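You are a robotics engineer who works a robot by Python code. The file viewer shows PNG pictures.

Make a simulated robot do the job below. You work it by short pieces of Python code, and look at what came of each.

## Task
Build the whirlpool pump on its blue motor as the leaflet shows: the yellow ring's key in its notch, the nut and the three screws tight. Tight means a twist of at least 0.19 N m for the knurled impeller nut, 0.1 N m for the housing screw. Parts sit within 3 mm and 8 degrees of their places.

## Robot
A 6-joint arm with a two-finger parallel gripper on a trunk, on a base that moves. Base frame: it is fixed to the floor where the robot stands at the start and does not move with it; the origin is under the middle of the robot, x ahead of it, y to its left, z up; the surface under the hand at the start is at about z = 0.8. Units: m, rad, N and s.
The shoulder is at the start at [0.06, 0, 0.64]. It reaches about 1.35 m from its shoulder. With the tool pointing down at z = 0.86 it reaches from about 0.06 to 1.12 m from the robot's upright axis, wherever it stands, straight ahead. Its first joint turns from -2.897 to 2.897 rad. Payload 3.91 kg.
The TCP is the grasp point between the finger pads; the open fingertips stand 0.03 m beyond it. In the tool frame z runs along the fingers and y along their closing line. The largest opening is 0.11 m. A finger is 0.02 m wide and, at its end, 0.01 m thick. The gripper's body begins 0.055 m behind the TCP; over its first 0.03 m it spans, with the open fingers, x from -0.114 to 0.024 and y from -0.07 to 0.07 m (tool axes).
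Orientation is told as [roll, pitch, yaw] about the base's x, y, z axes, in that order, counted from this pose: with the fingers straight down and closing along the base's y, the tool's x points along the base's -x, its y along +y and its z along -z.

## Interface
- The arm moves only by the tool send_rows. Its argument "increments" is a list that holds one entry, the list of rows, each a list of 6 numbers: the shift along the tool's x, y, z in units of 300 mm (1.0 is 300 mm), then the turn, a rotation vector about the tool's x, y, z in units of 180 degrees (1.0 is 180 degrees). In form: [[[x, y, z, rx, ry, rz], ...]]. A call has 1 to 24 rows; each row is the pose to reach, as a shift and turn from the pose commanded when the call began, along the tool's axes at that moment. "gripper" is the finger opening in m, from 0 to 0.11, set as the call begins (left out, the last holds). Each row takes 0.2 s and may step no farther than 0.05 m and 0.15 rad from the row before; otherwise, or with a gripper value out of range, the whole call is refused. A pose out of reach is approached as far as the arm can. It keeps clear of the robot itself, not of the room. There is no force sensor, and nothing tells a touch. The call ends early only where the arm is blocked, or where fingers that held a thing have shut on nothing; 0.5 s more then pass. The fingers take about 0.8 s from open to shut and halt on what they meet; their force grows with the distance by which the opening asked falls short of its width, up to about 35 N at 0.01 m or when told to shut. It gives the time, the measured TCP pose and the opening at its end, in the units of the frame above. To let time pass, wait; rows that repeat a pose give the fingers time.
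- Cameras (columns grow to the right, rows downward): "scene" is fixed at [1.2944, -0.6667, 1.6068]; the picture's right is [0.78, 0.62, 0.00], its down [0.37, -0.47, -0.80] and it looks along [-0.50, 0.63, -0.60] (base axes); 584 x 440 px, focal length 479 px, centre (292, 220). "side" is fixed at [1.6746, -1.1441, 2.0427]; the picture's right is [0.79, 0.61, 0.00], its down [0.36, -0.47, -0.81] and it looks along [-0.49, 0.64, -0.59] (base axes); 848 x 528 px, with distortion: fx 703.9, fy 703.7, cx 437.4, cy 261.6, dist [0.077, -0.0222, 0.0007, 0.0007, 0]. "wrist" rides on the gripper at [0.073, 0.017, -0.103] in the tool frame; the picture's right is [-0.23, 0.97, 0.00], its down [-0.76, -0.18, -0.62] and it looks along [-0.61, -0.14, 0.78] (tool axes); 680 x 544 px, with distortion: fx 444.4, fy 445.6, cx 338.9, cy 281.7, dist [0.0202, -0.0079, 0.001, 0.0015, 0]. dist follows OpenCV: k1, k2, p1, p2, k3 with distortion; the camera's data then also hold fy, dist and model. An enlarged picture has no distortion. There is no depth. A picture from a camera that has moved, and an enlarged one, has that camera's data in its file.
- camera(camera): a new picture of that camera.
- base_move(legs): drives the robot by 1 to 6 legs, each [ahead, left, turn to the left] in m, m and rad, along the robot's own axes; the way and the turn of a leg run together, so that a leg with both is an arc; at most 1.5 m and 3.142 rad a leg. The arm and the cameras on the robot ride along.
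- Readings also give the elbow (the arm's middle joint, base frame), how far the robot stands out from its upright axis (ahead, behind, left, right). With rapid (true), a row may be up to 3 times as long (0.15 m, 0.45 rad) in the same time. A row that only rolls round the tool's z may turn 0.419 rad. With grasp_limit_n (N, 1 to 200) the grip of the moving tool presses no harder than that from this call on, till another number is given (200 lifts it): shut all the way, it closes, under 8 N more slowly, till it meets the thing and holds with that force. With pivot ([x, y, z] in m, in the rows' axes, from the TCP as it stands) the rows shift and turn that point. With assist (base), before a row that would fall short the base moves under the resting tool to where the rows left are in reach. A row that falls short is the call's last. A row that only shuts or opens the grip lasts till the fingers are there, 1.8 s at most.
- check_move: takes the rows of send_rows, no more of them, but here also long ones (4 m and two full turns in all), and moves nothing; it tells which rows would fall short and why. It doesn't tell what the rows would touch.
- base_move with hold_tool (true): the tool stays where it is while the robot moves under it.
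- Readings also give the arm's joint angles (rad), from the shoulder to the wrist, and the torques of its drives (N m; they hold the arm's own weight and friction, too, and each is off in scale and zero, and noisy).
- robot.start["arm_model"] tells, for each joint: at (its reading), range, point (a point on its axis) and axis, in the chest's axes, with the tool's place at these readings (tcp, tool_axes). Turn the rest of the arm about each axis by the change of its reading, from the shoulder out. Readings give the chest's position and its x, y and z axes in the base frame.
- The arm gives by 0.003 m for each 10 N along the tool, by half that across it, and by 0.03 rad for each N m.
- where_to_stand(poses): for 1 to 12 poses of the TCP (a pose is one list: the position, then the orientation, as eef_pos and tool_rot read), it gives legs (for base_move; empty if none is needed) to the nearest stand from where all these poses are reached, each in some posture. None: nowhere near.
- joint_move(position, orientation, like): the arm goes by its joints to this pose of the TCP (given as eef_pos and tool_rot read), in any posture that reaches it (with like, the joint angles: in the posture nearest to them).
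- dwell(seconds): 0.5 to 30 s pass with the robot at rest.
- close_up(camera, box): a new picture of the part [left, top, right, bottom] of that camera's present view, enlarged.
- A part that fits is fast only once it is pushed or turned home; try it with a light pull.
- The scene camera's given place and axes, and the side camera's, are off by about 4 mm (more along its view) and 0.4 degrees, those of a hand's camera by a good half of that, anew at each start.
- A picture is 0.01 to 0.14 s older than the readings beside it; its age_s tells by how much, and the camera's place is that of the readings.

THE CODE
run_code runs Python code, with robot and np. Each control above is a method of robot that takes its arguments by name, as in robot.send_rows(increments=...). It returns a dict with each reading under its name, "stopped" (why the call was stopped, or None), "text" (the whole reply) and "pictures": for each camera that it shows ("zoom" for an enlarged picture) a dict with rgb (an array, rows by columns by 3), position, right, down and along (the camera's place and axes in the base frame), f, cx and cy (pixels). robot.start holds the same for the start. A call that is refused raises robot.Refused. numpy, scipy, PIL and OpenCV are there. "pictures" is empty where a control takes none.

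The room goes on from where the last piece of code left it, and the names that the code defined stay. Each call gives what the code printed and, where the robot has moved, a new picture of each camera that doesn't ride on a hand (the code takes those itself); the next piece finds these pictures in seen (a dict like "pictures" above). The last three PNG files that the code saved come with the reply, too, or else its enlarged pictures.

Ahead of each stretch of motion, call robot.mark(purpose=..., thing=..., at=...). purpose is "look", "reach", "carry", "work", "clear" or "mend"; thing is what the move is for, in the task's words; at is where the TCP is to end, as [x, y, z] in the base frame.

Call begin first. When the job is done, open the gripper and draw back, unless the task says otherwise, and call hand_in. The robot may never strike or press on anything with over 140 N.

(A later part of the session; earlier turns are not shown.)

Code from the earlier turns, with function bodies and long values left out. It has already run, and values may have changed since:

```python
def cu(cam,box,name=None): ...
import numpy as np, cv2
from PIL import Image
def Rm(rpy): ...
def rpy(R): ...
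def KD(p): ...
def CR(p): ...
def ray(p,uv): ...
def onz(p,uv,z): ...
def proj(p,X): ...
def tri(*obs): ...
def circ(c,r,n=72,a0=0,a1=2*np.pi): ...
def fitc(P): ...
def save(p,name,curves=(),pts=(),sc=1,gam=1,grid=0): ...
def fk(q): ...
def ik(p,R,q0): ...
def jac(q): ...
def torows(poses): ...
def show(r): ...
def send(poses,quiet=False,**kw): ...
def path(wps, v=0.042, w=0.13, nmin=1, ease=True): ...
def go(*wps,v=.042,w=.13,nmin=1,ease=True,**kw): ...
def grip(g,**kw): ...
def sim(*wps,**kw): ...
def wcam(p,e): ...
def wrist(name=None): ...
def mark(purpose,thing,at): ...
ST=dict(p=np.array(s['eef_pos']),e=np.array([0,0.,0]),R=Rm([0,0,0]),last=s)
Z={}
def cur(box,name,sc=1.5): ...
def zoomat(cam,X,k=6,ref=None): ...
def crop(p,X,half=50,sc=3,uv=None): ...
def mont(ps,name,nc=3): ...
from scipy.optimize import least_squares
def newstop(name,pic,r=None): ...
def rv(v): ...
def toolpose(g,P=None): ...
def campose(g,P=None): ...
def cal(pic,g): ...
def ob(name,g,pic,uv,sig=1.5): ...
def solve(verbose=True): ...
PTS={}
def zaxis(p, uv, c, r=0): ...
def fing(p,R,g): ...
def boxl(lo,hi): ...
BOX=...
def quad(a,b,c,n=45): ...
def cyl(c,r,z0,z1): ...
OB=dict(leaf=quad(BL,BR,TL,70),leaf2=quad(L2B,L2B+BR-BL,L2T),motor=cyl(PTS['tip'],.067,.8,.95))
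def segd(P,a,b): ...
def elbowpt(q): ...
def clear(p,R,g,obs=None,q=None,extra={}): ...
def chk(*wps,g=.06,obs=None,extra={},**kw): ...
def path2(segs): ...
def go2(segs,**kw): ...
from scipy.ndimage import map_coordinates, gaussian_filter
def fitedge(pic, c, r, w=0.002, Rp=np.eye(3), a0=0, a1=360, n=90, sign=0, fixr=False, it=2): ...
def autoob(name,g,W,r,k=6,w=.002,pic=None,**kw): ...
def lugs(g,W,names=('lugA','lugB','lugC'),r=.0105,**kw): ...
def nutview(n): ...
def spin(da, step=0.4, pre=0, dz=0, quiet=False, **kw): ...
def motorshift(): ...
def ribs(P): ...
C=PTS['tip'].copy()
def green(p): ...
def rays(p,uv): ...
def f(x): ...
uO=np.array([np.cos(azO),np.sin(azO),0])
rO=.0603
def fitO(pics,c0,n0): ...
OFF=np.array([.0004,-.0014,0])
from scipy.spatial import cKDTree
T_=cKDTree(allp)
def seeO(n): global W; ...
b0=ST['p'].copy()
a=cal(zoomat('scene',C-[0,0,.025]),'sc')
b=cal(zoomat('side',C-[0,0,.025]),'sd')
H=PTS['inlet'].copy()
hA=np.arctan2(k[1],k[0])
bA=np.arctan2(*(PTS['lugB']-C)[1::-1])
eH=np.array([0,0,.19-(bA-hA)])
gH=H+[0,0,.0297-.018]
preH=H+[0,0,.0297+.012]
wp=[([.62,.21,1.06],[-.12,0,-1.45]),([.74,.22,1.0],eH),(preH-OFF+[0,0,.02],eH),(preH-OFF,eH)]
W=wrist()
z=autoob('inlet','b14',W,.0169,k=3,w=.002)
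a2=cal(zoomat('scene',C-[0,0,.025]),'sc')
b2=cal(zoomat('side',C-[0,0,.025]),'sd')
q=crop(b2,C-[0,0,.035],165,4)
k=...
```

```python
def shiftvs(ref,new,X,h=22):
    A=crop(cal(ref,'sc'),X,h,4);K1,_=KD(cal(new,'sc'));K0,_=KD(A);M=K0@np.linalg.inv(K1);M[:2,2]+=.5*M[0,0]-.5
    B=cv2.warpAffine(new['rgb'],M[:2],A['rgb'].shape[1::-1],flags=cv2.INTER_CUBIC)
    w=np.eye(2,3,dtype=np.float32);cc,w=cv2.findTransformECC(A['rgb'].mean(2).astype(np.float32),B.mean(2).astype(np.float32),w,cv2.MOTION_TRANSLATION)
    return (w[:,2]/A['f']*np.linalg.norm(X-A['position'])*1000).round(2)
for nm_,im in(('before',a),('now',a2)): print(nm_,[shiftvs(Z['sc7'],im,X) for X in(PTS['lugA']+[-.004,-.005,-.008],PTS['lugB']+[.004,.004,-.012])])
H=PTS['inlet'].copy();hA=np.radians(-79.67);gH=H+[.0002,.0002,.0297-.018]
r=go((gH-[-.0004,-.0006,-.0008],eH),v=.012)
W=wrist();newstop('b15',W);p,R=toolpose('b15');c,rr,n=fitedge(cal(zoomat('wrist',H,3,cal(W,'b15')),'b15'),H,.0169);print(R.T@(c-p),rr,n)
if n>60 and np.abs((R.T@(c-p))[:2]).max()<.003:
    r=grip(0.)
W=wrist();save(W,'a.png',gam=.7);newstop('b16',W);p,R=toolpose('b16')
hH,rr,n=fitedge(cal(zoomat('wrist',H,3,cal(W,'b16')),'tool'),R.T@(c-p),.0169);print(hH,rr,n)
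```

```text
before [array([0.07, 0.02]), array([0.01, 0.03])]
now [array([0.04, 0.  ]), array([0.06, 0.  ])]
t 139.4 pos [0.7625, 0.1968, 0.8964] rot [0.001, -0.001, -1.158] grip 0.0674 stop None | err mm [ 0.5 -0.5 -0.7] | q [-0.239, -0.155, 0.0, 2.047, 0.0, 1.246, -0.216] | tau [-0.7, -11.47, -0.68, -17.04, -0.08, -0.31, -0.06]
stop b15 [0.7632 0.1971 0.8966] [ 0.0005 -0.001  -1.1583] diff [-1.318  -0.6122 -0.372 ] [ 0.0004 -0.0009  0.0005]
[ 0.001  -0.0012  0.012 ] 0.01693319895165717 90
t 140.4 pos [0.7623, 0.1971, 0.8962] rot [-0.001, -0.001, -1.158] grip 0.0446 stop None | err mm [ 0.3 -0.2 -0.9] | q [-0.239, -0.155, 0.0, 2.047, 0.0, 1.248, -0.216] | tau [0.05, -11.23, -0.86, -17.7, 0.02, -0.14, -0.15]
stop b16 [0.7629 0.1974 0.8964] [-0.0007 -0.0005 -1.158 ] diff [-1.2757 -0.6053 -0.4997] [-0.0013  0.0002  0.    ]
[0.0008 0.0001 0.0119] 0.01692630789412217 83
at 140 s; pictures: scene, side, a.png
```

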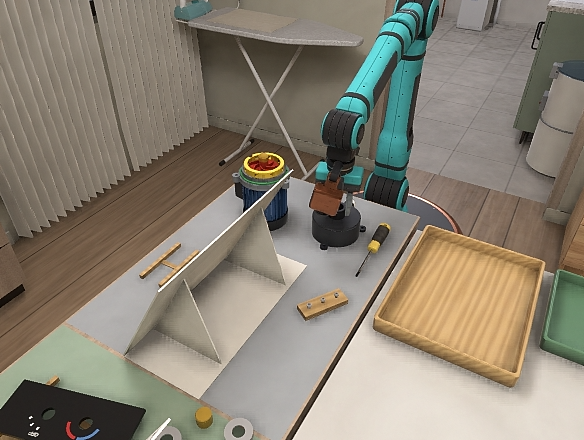

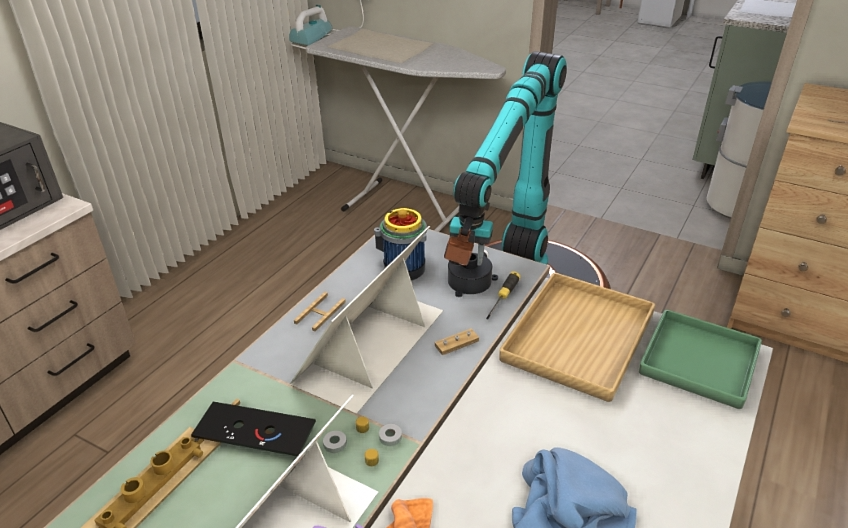

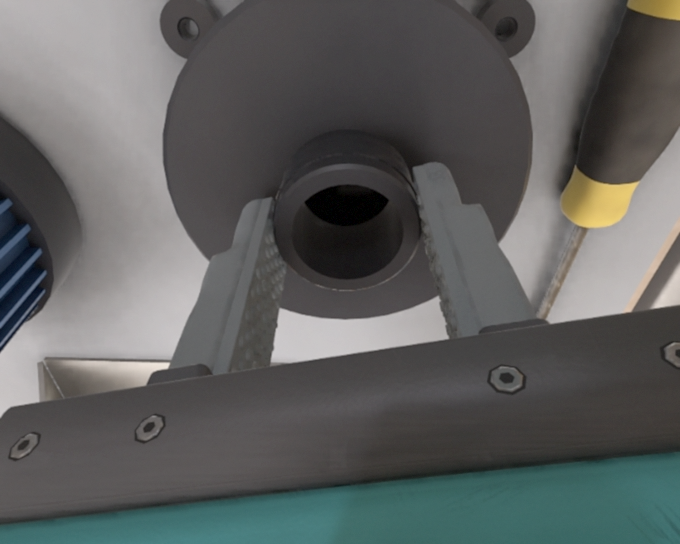

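```python
def hlugs(guess):
    out=[]
    for g_ in guess:
        z_=zoomat('wrist',g_,6,cal(W,'tool'));c,rr,nn=fitedge(cal(z_,'tool'),g_,.00418,.0009,fixr=True);out.append(c);print('hole',c,nn)
    return out
qt=cal(W,'tool');HL=hlugs([onz(qt,u,.0886) for u in((187,28),(507,29))])
Z['b16sd']=cu('wrist',[330,0,680,330])
k=(HL[0]+HL[1])/2-hH;kd=HL[1]-HL[0];kT=np.arctan2(kd[0],kd[1]);print(np.degrees(kT),k)
yawP=bA-kT;eP=np.array([0,0,yawP]);RP=Rm(eP)
dv=RP@kd;dm=PTS['lugA']-PTS['lugC'];print(np.degrees(np.arctan2(dv[1],dv[0])),np.degrees(np.arctan2(dm[1],dm[0])),yawP)
OFF=np.array([0,-.0012,0]);pre=np.r_[C[:2],.9692]-RP@np.r_[hH[:2],.097]-OFF;b0=ST['p'].copy()
wp=[(b0+[0,.002,.05],eH+[0,0,.03]),([.745,.2,1.085],[0,0,-.6]),([.66,.165,1.135],[0,0,-.1]),(pre+[.004,.002,.05],eP),(pre+[0,0,.022],eP),(pre,eP)]
P,e=path2([(wp[:-1],.04),(wp[-1:],.011)])
hp=np.vstack([circ([0,0,z_],rr_,50) for z_,rr_ in((.097,.061),(.097,.084),(.04,.063))]+[[[.1,.023,.083]]])
print([round(T_.query(p+hp@R.T)[0].min(),3) for p,R in P]);_=chk(*wp,g=.045,obs=['leaf'])
```

```text
hole [ 0.0552 -0.0487  0.0886] 64
hole [0.0281 0.0677 0.0886] 90
-13.087991492400597 [0.0408 0.0095 0.0767]
87.85667874521414 -92.27236229575615 0.1910205311914072
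[np.float64(0.048), np.float64(0.048), np.float64(0.045), np.float64(0.042), np.float64(0.043), np.float64(0.049), np.float64(0.044), np.float64(0.046), np.float64(0.036), np.float64(0.034), np.float64(0.03), np.float64(0.04), np.float64(0.015), np.float64(0.012), np.float64(0.008), np.float64(0.009), np.float64(0.009)]
15 rows; qmin [-0.24 -0.19  0.    1.56 -0.    1.29 -1.93] qmax [ 0.12 -0.06  0.    2.02 -0.    1.68 -0.22] clear [(0.0581, 'brown', 'leaf', 1), (0.0605, 'brown', 'leaf', 0), (0.0681, 'brown', 'leaf', 2)]
at 140 s; pictures: 335_zoom.png, 336_zoom.png, 337_zoom.png
```

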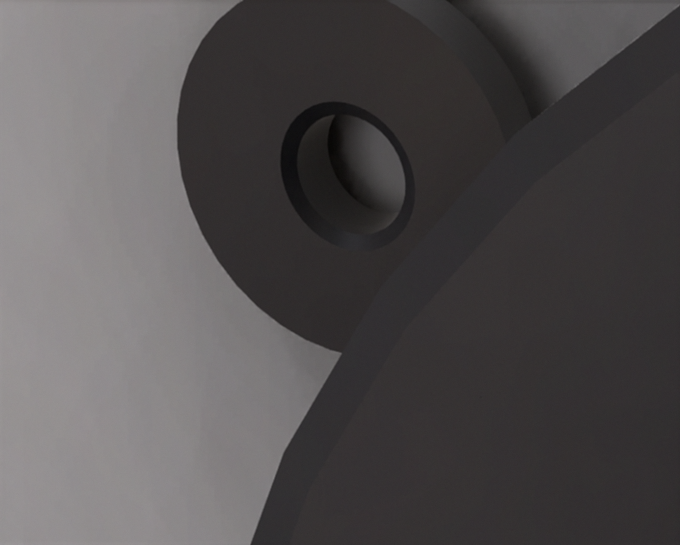

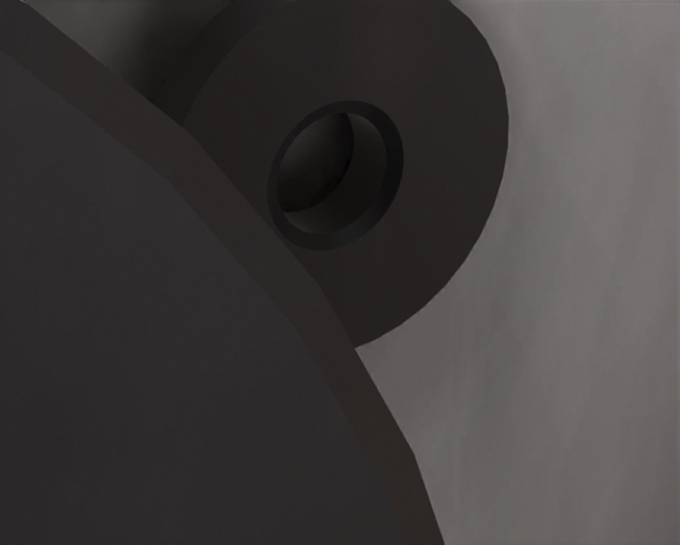

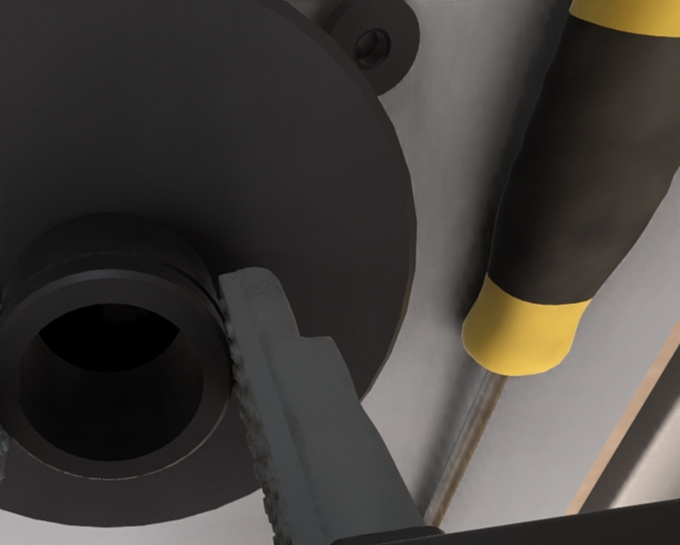

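```python
mark('carry','pump housing',pre-[0,0,.017])
r=go2([(wp[:-1],.04),(wp[-1:],.011)])
W=wrist();save(W,'a.png',gam=.7);newstop('b17',W);p,R=toolpose('b17')
HL2=hlugs(HL)
hH2,rr,n=fitedge(cal(zoomat('wrist',hH,3,cal(W,'tool')),'tool'),hH,.0169);print(hH2,rr,n)
ZL=[cal(zoomat('wrist',PTS[k],5,cal(W,'b17')),'b17') for k in('lugA','lugC')]
for k,z_,h in zip(('lugA','lugC'),ZL,HL2):
    print(k,(p+R@h-PTS[k])*1000);save(z_,k+'.png',[circ(PTS[k],.0105),circ(p+R@h,.00418),circ(np.r_[C[:2],.9517],rO,200)],gam=.6)
mont([np.array(Image.open(k+'.png')) for k in('lugA','lugC')],'b.png');save(W,'a.png',gam=.7)
a2=cal(zoomat('scene',C-[0,0,.015]),'sc');save(a2,'c.png',[circ(np.r_[C[:2],(p+R@[0,0,.097])[2]],.063)],sc=2,gam=.7)
```

```text
t 144.2 pos [0.5773, 0.1291, 1.0664] rot [0.0, 0.0, 0.192] grip 0.0446 stop None | err mm [0.1 0.2 0.2] | q [0.12, -0.072, 0.0, 1.655, 0.002, 1.553, -1.925] | tau [0.06, -17.02, -0.84, -18.72, 0.04, -0.15, -0.09]
stop b17 [0.578  0.1288 1.0665] [-0.0015 -0.0002  0.1924] diff [-1.3101  0.6877 -0.1847] [ 0.0028  0.001  -0.0008]
hole [ 0.0552 -0.0487  0.0886] 63
hole [0.0281 0.0677 0.0886] 67
[0.0008 0.     0.0119] 0.016947420164724038 87
lugA [ 1.002   0.8436 25.2852]
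lugC [ 0.5294  0.5897 25.0951]
at 144 s; pictures: scene, side, b.png, a.png, c.png
```

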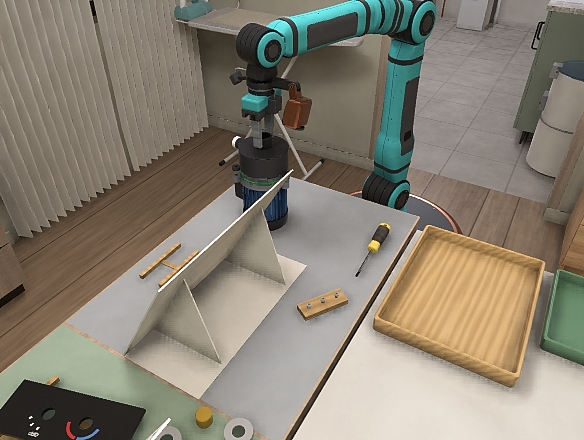

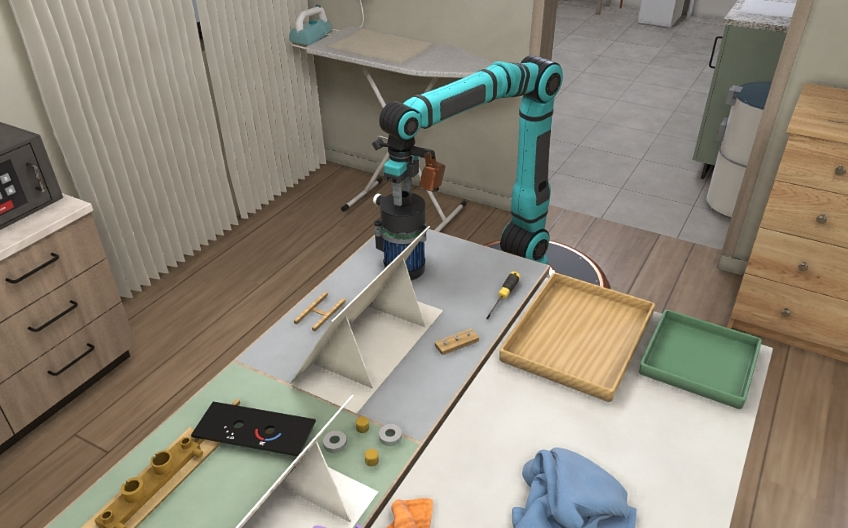

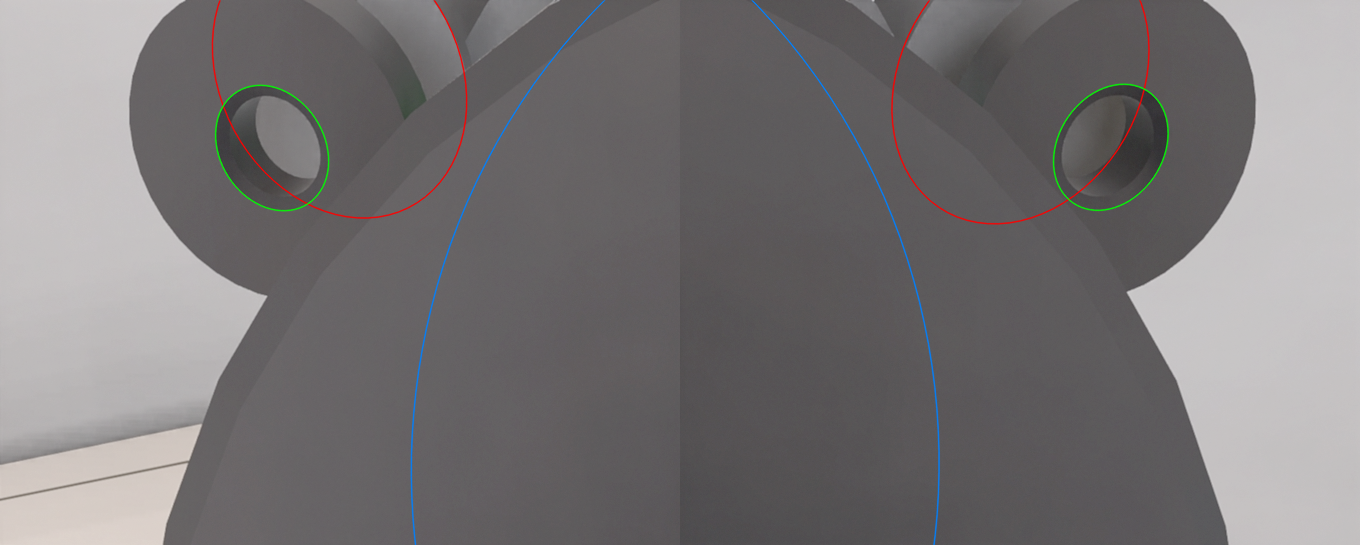

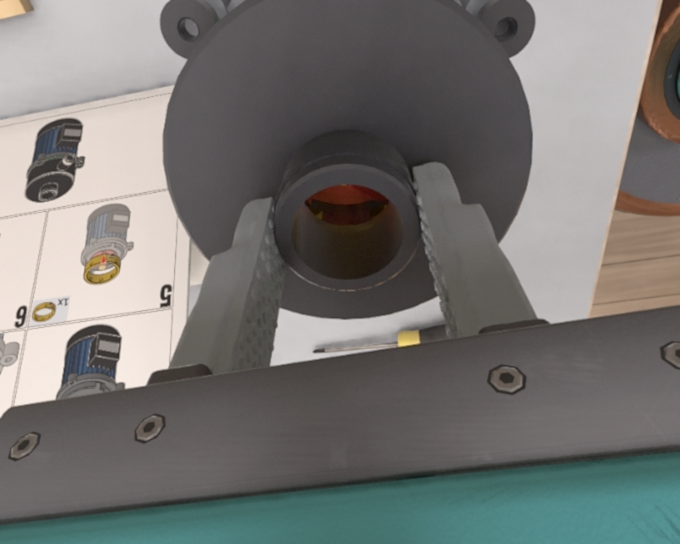

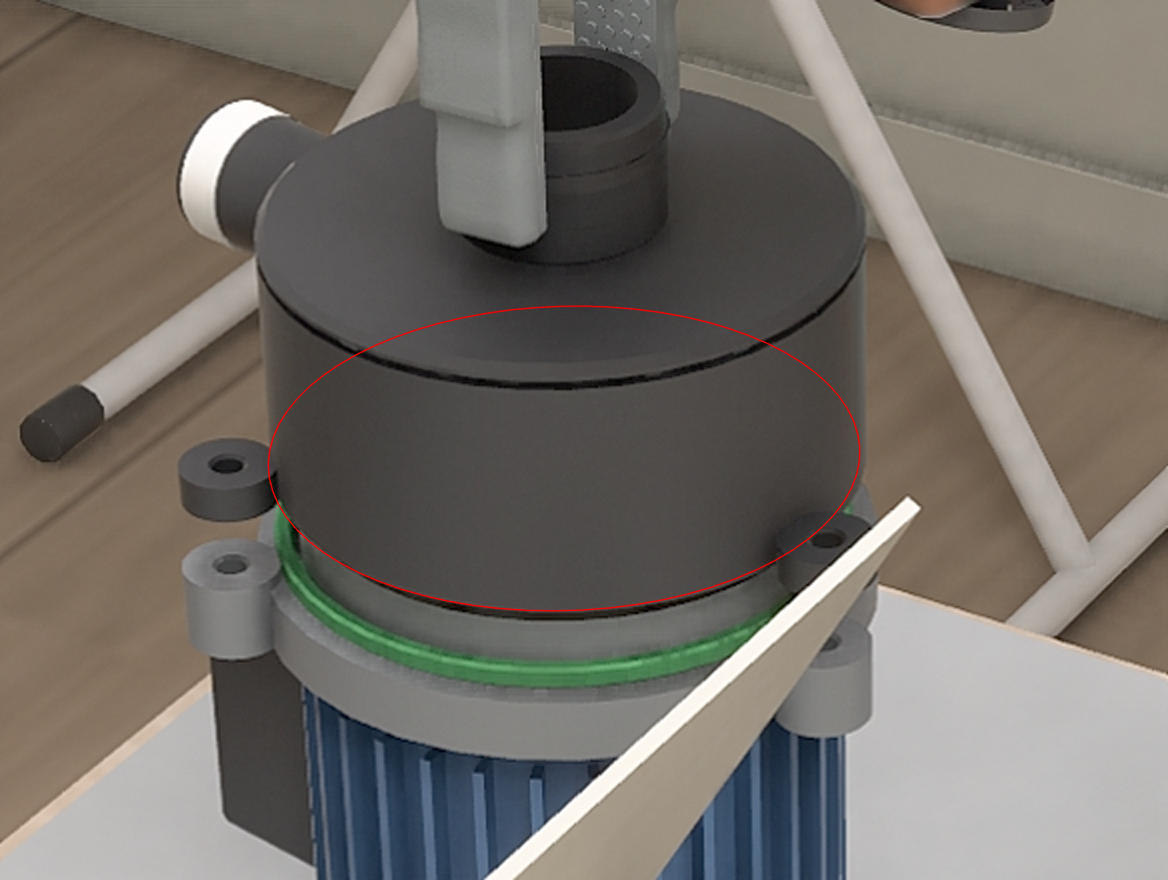

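```python
eP=eP-[0,0,.003];b=ST['p']+[-.0005,-.0005,0];tg=b-[0,0,.0198]
mark('work','pump housing',tg)
r=go((b-[0,0,.003],eP),(tg,eP),v=.0035)
W=wrist();newstop('b18',W);p,R=toolpose('b18');print(p+R@[0,0,.097])
ZL=[cal(zoomat('wrist',PTS[k],6,cal(W,'b18')),'b18') for k in('lugA','lugC')]
for k,z_,h in zip(('lugA','lugC'),ZL,HL2):
    X=p+R@h;print(k,(X-PTS[k])*1000);save(z_,k+'.png',[circ(np.r_[X[:2],.9523],.004),circ(X,.00418)],gam=.45)
mont([np.array(Image.open(k+'.png')) for k in('lugA','lugC')],'b.png');save(W,'a.png',gam=.7)
a2=cal(zoomat('scene',C-[0,0,.015]),'sc');save(a2,'c.png',sc=2,gam=.7)
```

```text
t 145.7 pos [0.5768, 0.1273, 1.0517] rot [0.002, 0.0, 0.192] grip 0.0446 stop None | err mm [ 0.1 -1.1  5.3] | q [0.12, -0.068, 0.0, 1.681, 0.0, 1.527, -1.925] | tau [-0.36, -10.21, -0.75, -12.23, -0.17, -0.27, -0.06]
stop b18 [0.5776 0.1281 1.0523] [0.0007 0.0002 0.193 ] diff [-1.6824 -1.627  -1.2831] [ 0.0025  0.0001 -0.0019]
[0.5776 0.1282 0.9553]
lugA [ 0.6485  0.3604 11.0494]
lugC [ 0.1071  0.109  11.1055]
at 146 s; pictures: scene, side, b.png, a.png, c.png
```

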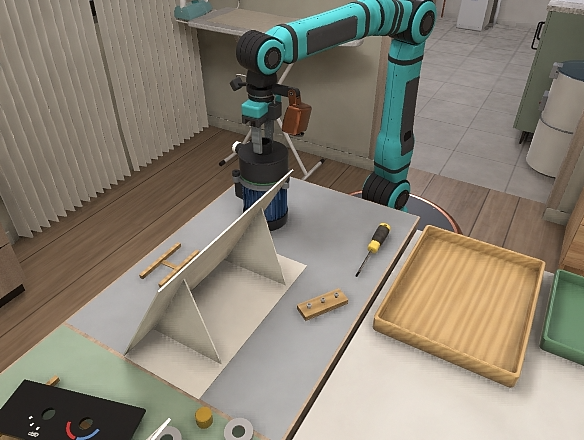

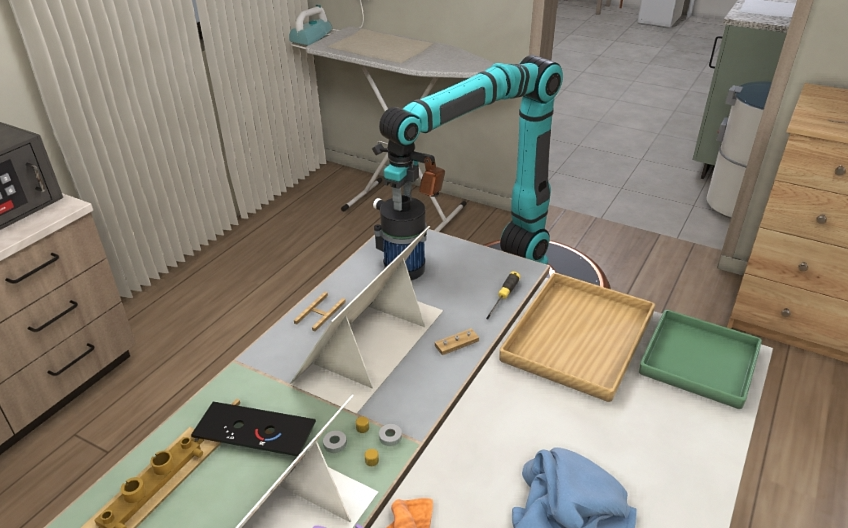

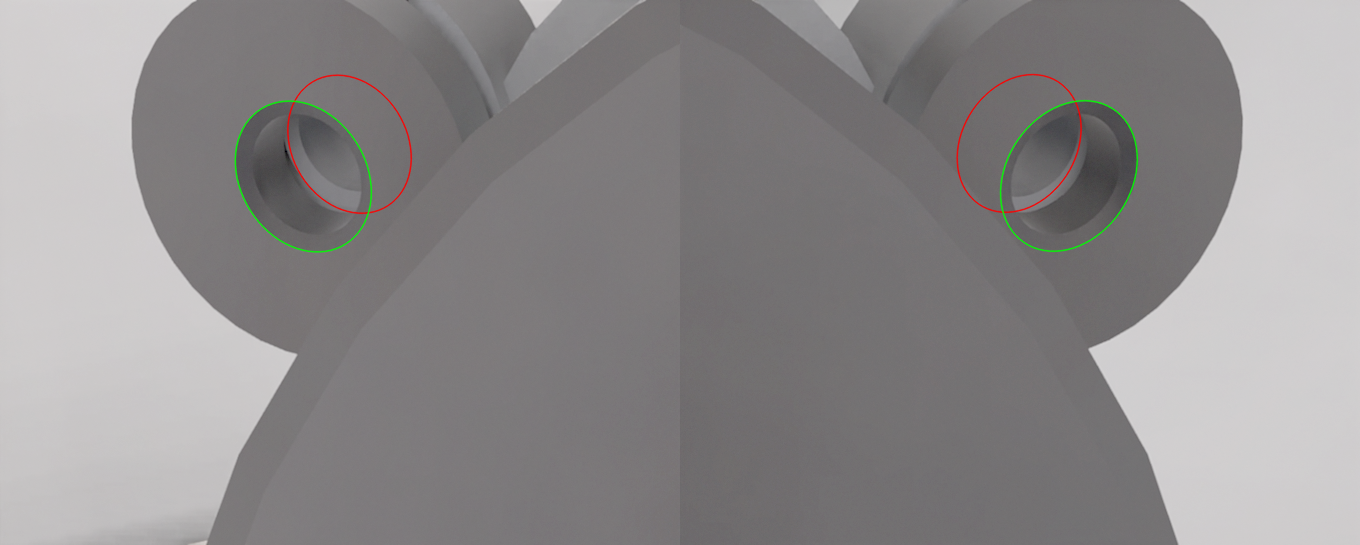

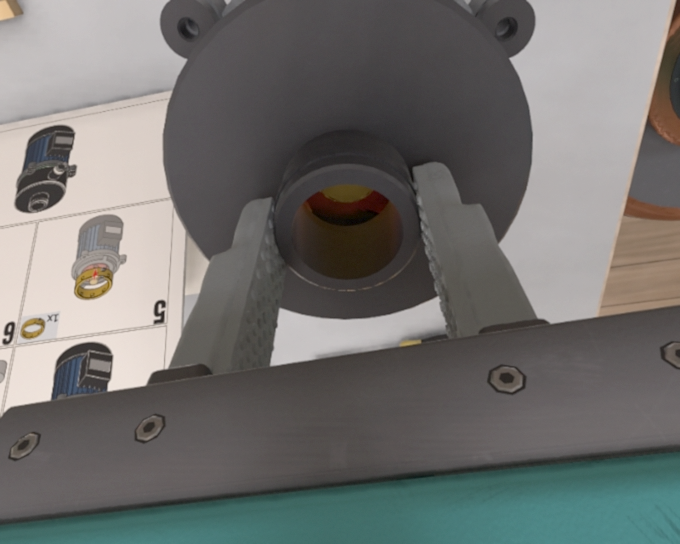

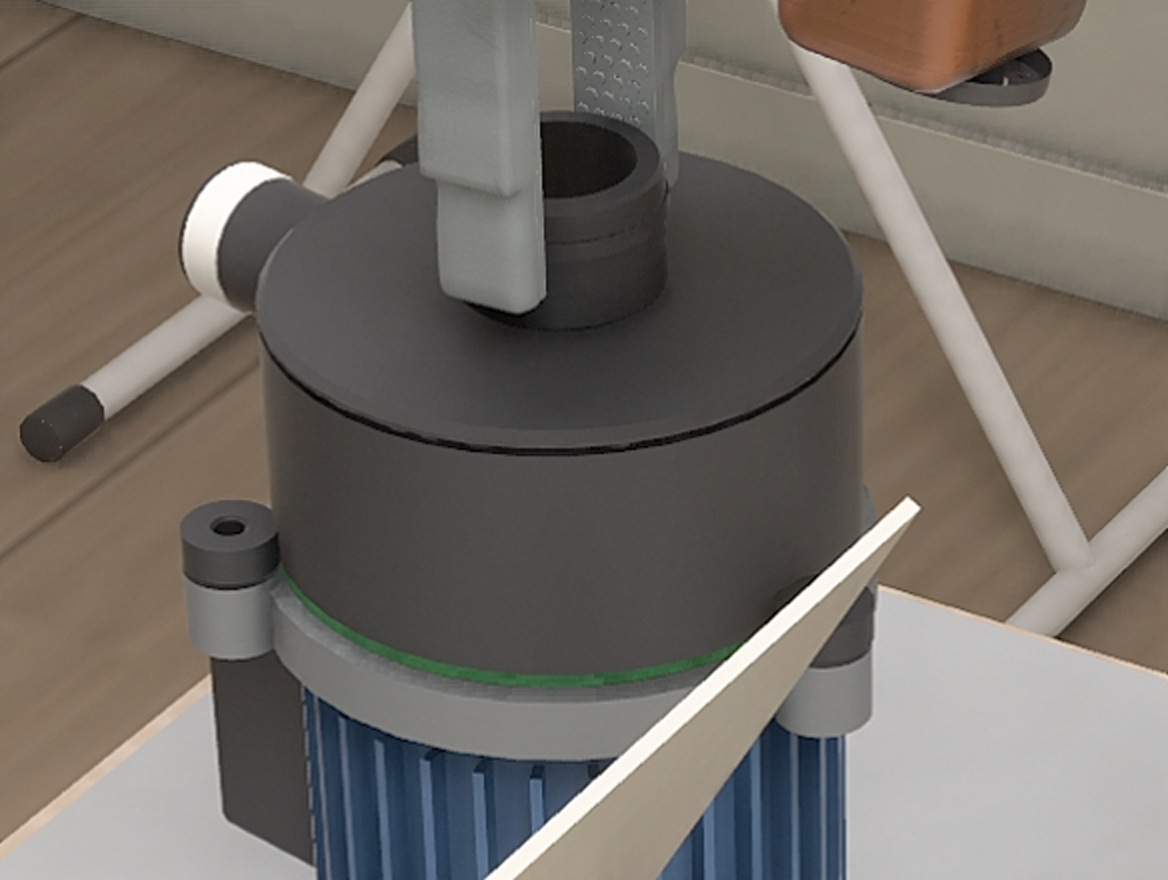

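```python
q=a2;print('lug top',zaxis(q,(227/2,525/2),PTS['lugA']),'wall',zaxis(q,(264/2,400/2),C),zaxis(q,(862/2,400/2),C),'top',zaxis(q,(560/2,440/2),C,.0635),'inlet',zaxis(q,(561/2,160/2),C))
p,R=toolpose('b18');qs=cal(zoomat('scene',p+R@[-.085,0,-.06]),'sc@b18');qd=cal(zoomat('side',p+R@[-.085,0,-.06]),'sd@b18')
save(qs,'a.png',[boxl([-.114,-.03,-.085],[-.05,.03,-.055])],sc=2)
ZL_=.962
OB['hous']=np.vstack([cyl(C,.0637,.953,1.013),cyl(C,.0235,1.013,1.0395)]+[cyl(PTS[k],.0105,.935,ZL_) for k in('lugA','lugB','lugC')]+[C*[1,1,0]+[0,0,.987]+s_*uO+circ([0,0,0],.018,24)[:,[2,0,1]] for s_ in np.linspace(.06,.1,8)])
OB['gus']=np.linspace([.786,-.043,.8],[.735,-.05,1.03],60)
OB.pop('shaft',None)
def lugpose(k,tilt=.08,offx=.004,zhead=ZL_+.009):
    u=PTS[k]-C;az=np.arctan2(u[1],u[0]);yaw=(az-np.pi+4.4)%(2*np.pi)-4.4;e=np.array([0,-tilt,yaw]);R=Rm(e)
    return np.r_[PTS[k][:2],zhead]-R@[-offx,0,.0245],e
for k in('lugA','lugB','lugC'):
    p_,e_=lugpose(k);print(k,p_,e_,clear(p_,Rm(e_),.0105),ik(p_,Rm(e_),[.1,-.07,0,1.7,0,1.5,-e_[2]-1.7])[0])
PTS['s1']=2*PTS['s2']-PTS['s3'];print(PTS['s1'],PTS['blk'])
```

```text
lug top (np.float64(0.9622222746623676), np.float64(7.012153470606057e-05)) wall (np.float64(0.9867757278462962), np.float64(0.062828534941701)) (np.float64(0.9822066142020335), np.float64(0.06348110600921797)) top (np.float64(1.0101516390349026), np.float64(0.06350000000000097)) inlet (np.float64(1.0391237036902887), np.float64(0.0015684711270258604))
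lugA [0.5286 0.0647 0.9951] [ 0.     -0.08    0.9205] [(0.0028, 'f-t', 'hous'), (0.0028, 'f+t', 'hous'), (0.0052, 'f-b', 'hous')] [ 0.1912  0.0815  0.      1.6238  0.0318  1.51   -2.7279]
lugB [0.6554 0.1247 0.9951] [ 0.     -0.08   -3.1784] [(0.0027, 'f+t', 'hous'), (0.0028, 'f-t', 'hous'), (0.0052, 'brown', 'hous')] [-0.0501 -0.0697  0.      1.7887 -0.0812  1.4272  1.6273]
lugC [0.5337 0.1941 0.9951] [ 0.     -0.08   -1.0006] [(0.0027, 'f+t', 'hous'), (0.0027, 'f-t', 'hous'), (0.0052, 'brown', 'hous')] [ 0.2528 -0.1754  0.      1.8892  0.0614  1.3768 -0.8756]
[ 0.8768 -0.0722  0.8232] [0.8946 0.0176 0.8132]
at 146 s; pictures: a.png
```

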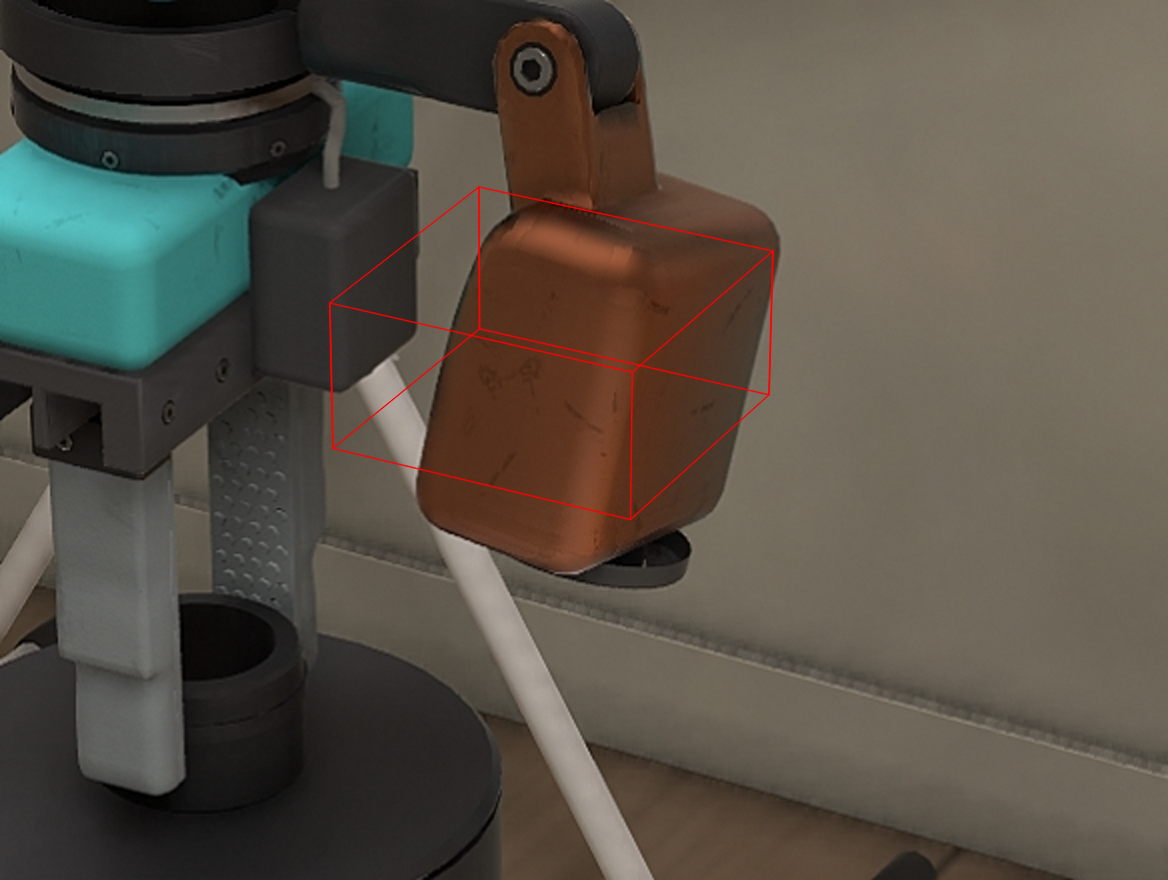

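```python
def ony(p,uv,y=0):
    o,d=ray(p,uv);return o+d*(y-o[1])/d[1]
for uv in[(612,552),(650,585),(691,550)]:print(ony(qs,np.array(uv)/2))
print('corner',tri((qs,(565/2,572/2)),(cal(Z['sc7'],'sc@w7'),(135/2,330/2))))
q7=cal(Z['sc7'],'sc@w7');q1=cal(Z['sd_f1'],'sd@w1')
def hood(c,t,r=.017): return np.array(c)+circ([0,0,0],r,40)@rv([0,t,0]).T
c0=ony(qs,(612/2,556/2))
for i,q in enumerate((qs,q7,q1)): save(crop(q,c0,100,2),f'h{i}.png',[hood(c0,.3)])
mont([np.array(Image.open(f'h{i}.png')) for i in range(3)],'a.png');print(hood(c0,.3).max(0),hood(c0,.3).min(0))
import os
for i in range(3): os.remove(f'h{i}.png')
```

```text
[-0.0951  0.     -0.0302]
[-0.1035 -0.     -0.025 ]
[-0.1122  0.     -0.0347]
corner (array([-0.0941, -0.0106, -0.0265]), [0.004846128642478572, 0.004846128642478436])
[-0.0789  0.017  -0.0243] [-0.1113 -0.017  -0.0343]
at 146 s; pictures: a.png
```

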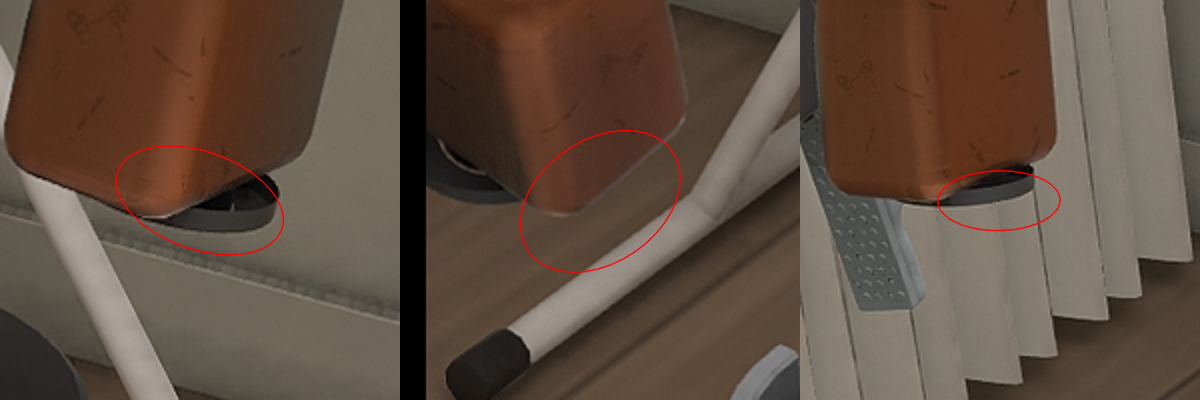

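```python
q16=cal(Z['sc16'],'sc@w16')
cr=[crop(q,c0,100,2) for q in(qs,q7,q1)]
E=[[(279,192),(274,212),(255,226),(215,232),(170,226),(268,175)],[(28,170),(40,190),(70,202),(100,202)],[(234,180),(228,193),(200,203),(160,208),(120,205)]]
def f(x):
    out=[]
    for q,e in zip(cr,E):
        u=proj(q,x[:3]+circ([0,0,0],x[3],300)@rv([x[4],x[5],0]).T);out+=list(cKDTree(u).query(e)[0])
    return np.r_[out,x[4]*5,x[5]*5]
X0=tri((cr[0],(200,196)),(cr[1],(90,160)),(cr[2],(165,185)));print(X0)
sol=least_squares(f,np.r_[X0[0],.017,0,0],diff_step=1e-2,x_scale=[.01]*4+[.3,.3]);print(sol.x,np.abs(sol.fun).max())
bx=([-.125,-.06,-.1],[-.055,.02,-.04])
for i,q in enumerate((qs,q7,q1)): save(crop(q,[-.09,-.01,-.07],150,2),'h.png',[sol.x[:3]+circ([0,0,0],sol.x[3],60)@rv([sol.x[4],sol.x[5],0]).T,boxl(*bx)]);cr[i]=np.array(Image.open('h.png'))
os.remove('h.png');mont(cr,'a.png')
```

```text
(array([-0.1034, -0.0186, -0.0408]), [0.000996184131751392, 0.003165220949519094, 0.0039955440640583725])
[-0.1004 -0.0159 -0.0411  0.0175  0.0513  0.1289] 3.6404869079920723
at 146 s; pictures: a.png
```

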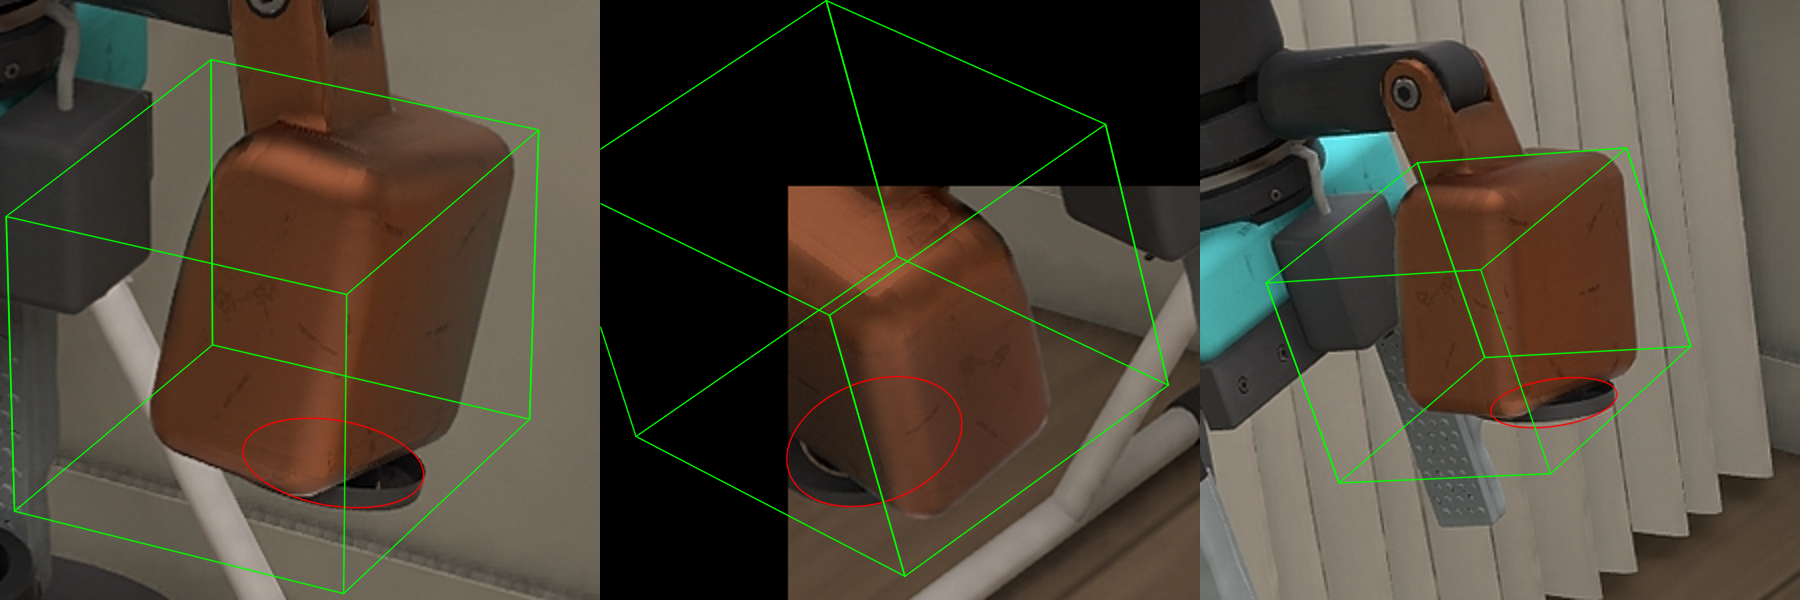

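```python
BOX['brown']=([-.124,-.048,-.105],[-.06,.022,-.036]);BOX['dark']=([-.055,-.02,-.1],[-.02,.02,-.058])
TILT=.25;hG=np.array([-.003,0,.0248])   # screw head's top centre in the tool frame
def lugpose(k,zhead=ZL_+.0095,h=None):
    u=PTS[k]-C;az=np.arctan2(u[1],u[0]);yaw=(az-np.pi+4.4)%(2*np.pi)-4.4;e=np.array([0,-TILT,yaw])
    return np.r_[PTS[k][:2],zhead]-Rm(e)@(hG if h is None else h),e
for k in('lugA','lugB','lugC'):
    p_,e_=lugpose(k);P_=(OB['hous']-p_)@Rm(e_);lo,hi=BOX['brown'];print(k,clear(p_,Rm(e_),.0105),np.linalg.norm(np.maximum(np.maximum(lo-P_,P_-hi),0),axis=1).min(),clear(p_,Rm(e_),.0105,['leaf'])[0])
eS=np.array([0,-TILT,.45]);gS=PTS['s3']-Rm(eS)@hG;preS=gS+[0,0,.018];b0=ST['p'].copy()
wp=[(b0+[0,0,.045],eP),([.70,.17,1.10],[0,-.1,.25]),([.88,.08,1.0],[0,-.2,.4]),(preS+[0,0,.025],eS),(preS,eS)]
P=chk(*wp,(gS,eS),g=.06,v=.02,obs=['leaf','gus'])
```

```text
lugA [(0.001, 'f-t', 'hous'), (0.0018, 'f+t', 'hous'), (0.0072, 'brown', 'hous')] 0.007176708974477714 (0.1246, 'brown', 'leaf')
lugB [(0.0012, 'f+t', 'hous'), (0.0018, 'f-t', 'hous'), (0.0072, 'brown', 'hous')] 0.007189418999217375 (0.0442, 'body', 'leaf')
lugC [(0.0014, 'f-t', 'hous'), (0.0015, 'f+t', 'hous'), (0.0072, 'brown', 'hous')] 0.0071878877283308475 (0.1399, 'brown', 'leaf')
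32 rows; qmin [-0.32 -0.13  0.    1.58 -0.    1.27 -1.92] qmax [ 0.12  0.28  0.    1.67  0.26  1.64 -1.69] clear [(0.019, 'cam', 'leaf', 24), (0.0205, 'cam', 'leaf', 23), (0.021, 'cam', 'gus', 31)]
at 146 s; pictures: none, as the robot has not moved
```

```python
eS=np.array([0,-TILT,-.15]);gS=PTS['s3']-Rm(eS)@hG;preS=gS+[0,0,.018]
OFF=np.array([0,-.0012,0.])
wp=[([.70,.18,1.11],[0,-.1,.1]),([.89,.12,1.0],[0,-.2,-.1]),(preS-OFF+[0,0.004,.03],eS),(preS-OFF,eS)]
mark('clear','pump housing',b0+[0,0,.045])
r=send([(b0+[0,0,dz],ST['R']) for dz in(.003,.005,.0055,.012,.03,.048)],gripper=.066)
P=chk(*wp,(gS,eS),g=.06,v=.02,obs=['leaf','gus','hous'])
mark('reach','housing screw',gS)
r=go(*wp,v=.045,gripper=.024)
def seescrew(n,k):
    global W
    W=wrist('a.png');newstop(n,W);z=zoomat('wrist',PTS[k],6,cal(W,n));Z[n]=z;p,R=toolpose(n)
    save(cal(z,n),'b.png',[circ(PTS[k],.0044),circ(PTS[k]-[0,0,.005],.0053)]);print('off',p-ST['p'],'in tool',R.T@(PTS[k]-p))
seescrew('c1','s3')
print([shiftvs(a2,zoomat('scene',C-[0,0,.015]),X) for X in(PTS['lugA']+[-.002,-.003,.01],)])
```

```text
t 147.4 pos [0.5753, 0.1264, 1.0924] rot [0.002, 0.0, 0.192] grip 0.0653 stop None | err mm [-1.4 -2.  -2. ] | q [0.122, -0.063, 0.0, 1.599, 0.0, 1.604, -1.927] | tau [-0.17, -15.32, -0.68, -17.59, -0.07, -0.07, -0.08]
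31 rows; qmin [-0.36 -0.15  0.    1.6   0.01  1.1  -1.91] qmax [ 0.11  0.22  0.    1.74  0.26  1.65 -1.19] clear [(0.0278, 'f-t', 'hous', 0), (0.0322, 'f-t', 'hous', 1), (0.0345, 'wrist', 'leaf', 28)]
t 151.3 pos [0.895, -0.0097, 0.8655] rot [0.0, -0.248, -0.146] grip 0.0239 stop None | err mm [-0.7 -3.9  0.5] | q [-0.3, 0.208, 0.0, 1.71, 0.253, 1.133, -1.265] | tau [-0.06, -28.43, -0.56, -17.06, 0.25, -0.19, -0.12]
stop c1 [ 0.8956 -0.0094  0.8649] [-0.0004 -0.2483 -0.1459] diff [-1.1867 -0.5303  1.1643] [0.0009 0.0004 0.    ]
off [-0.0001 -0.0036 -0.0001] in tool [0.0016 0.0024 0.0421]
[array([-0.07, -0.08])]
at 151 s; pictures: scene, side, a.png, b.png
```

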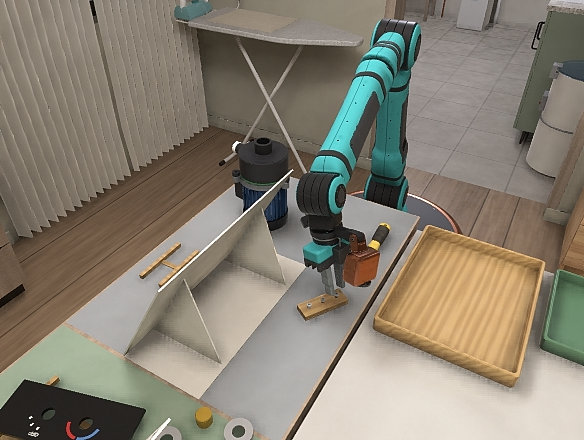

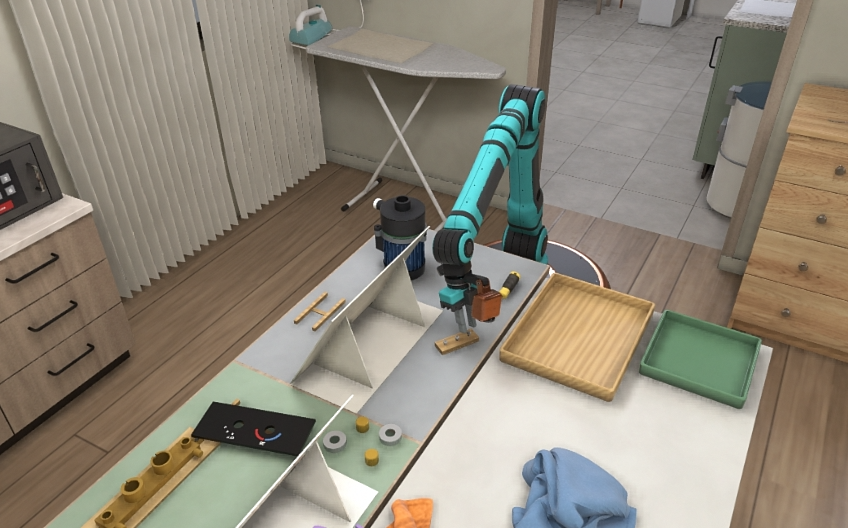

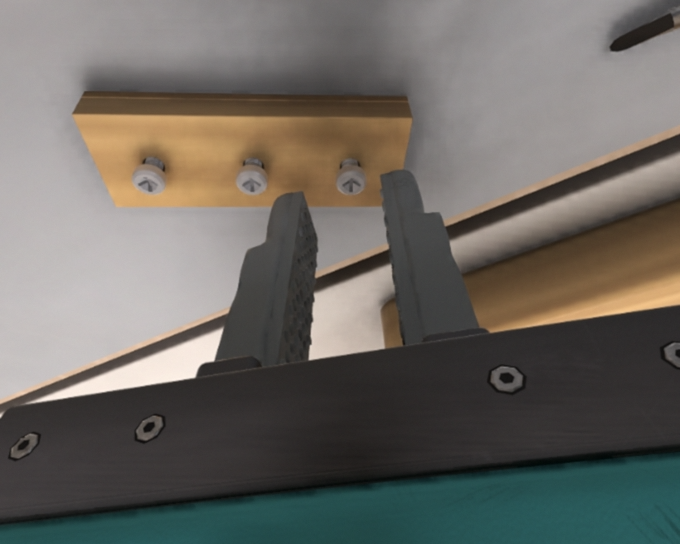

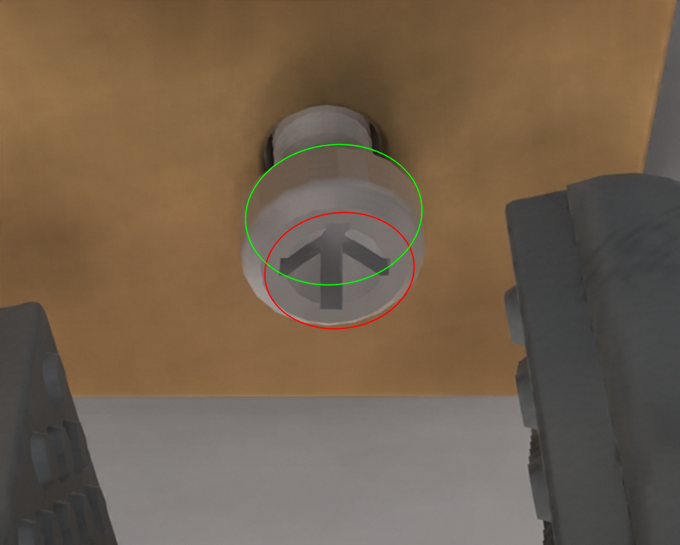

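```python
ob('s3','c1',Z['c1'],(334,267))
zs={k:zoomat('wrist',PTS[k],6,cal(W,'c1')) for k in('s1','s2')};Z['c1tip']=cu('wrist',[567,0,680,90]);Wc1=W
ob('blk','c1',W,(412,117),.7)
solve(['s3','s2'])
gS=PTS['s3']-Rm(eS)@hG
r=go((gS-[-.0002,-.0018,-.0003],eS),v=.007)
seescrew('c2','s3')
mont([crop(cal(zs['s1'],'c1'),PTS['s1'],150,2),crop(cal(zs['s2'],'c1'),PTS['s2'],150,2),Z['c1tip']],'c.png')
CRs={k:crop(cal(zs[k],'c1'),PTS[k],150,2) for k in zs}
```

```text
rms 0.26485532750208657 []
mount [-0.0797 -2.2205  1.647  -4.3555 -2.8174 -4.279 ] +- [0.33 0.14 1.15 1.24 0.82 0.75]
s2 [ 0.8906 -0.0403  0.823 ] [0.5 0.4 1.2]
s3 [ 0.9046 -0.0084  0.8234] [0.4 0.3 1.1]
t 152.4 pos [0.895, -0.0063, 0.8475] rot [0.0, -0.248, -0.148] grip 0.0239 stop None | err mm [-0.8 -1.   0.5] | q [-0.3, 0.211, 0.0, 1.74, 0.257, 1.1, -1.272] | tau [-0.59, -28.53, -0.73, -16.79, 0.23, -0.29, -0.08]
stop c2 [ 0.8953 -0.0062  0.8469] [ 0.0002 -0.2479 -0.147 ] diff [-0.6349 -0.1335  1.2617] [-0.0003 -0.0002 -0.002 ]
off [-0.0005 -0.001  -0.0001] in tool [-0.0034 -0.0008  0.0251]
at 152 s; pictures: scene, side, a.png, b.png
```

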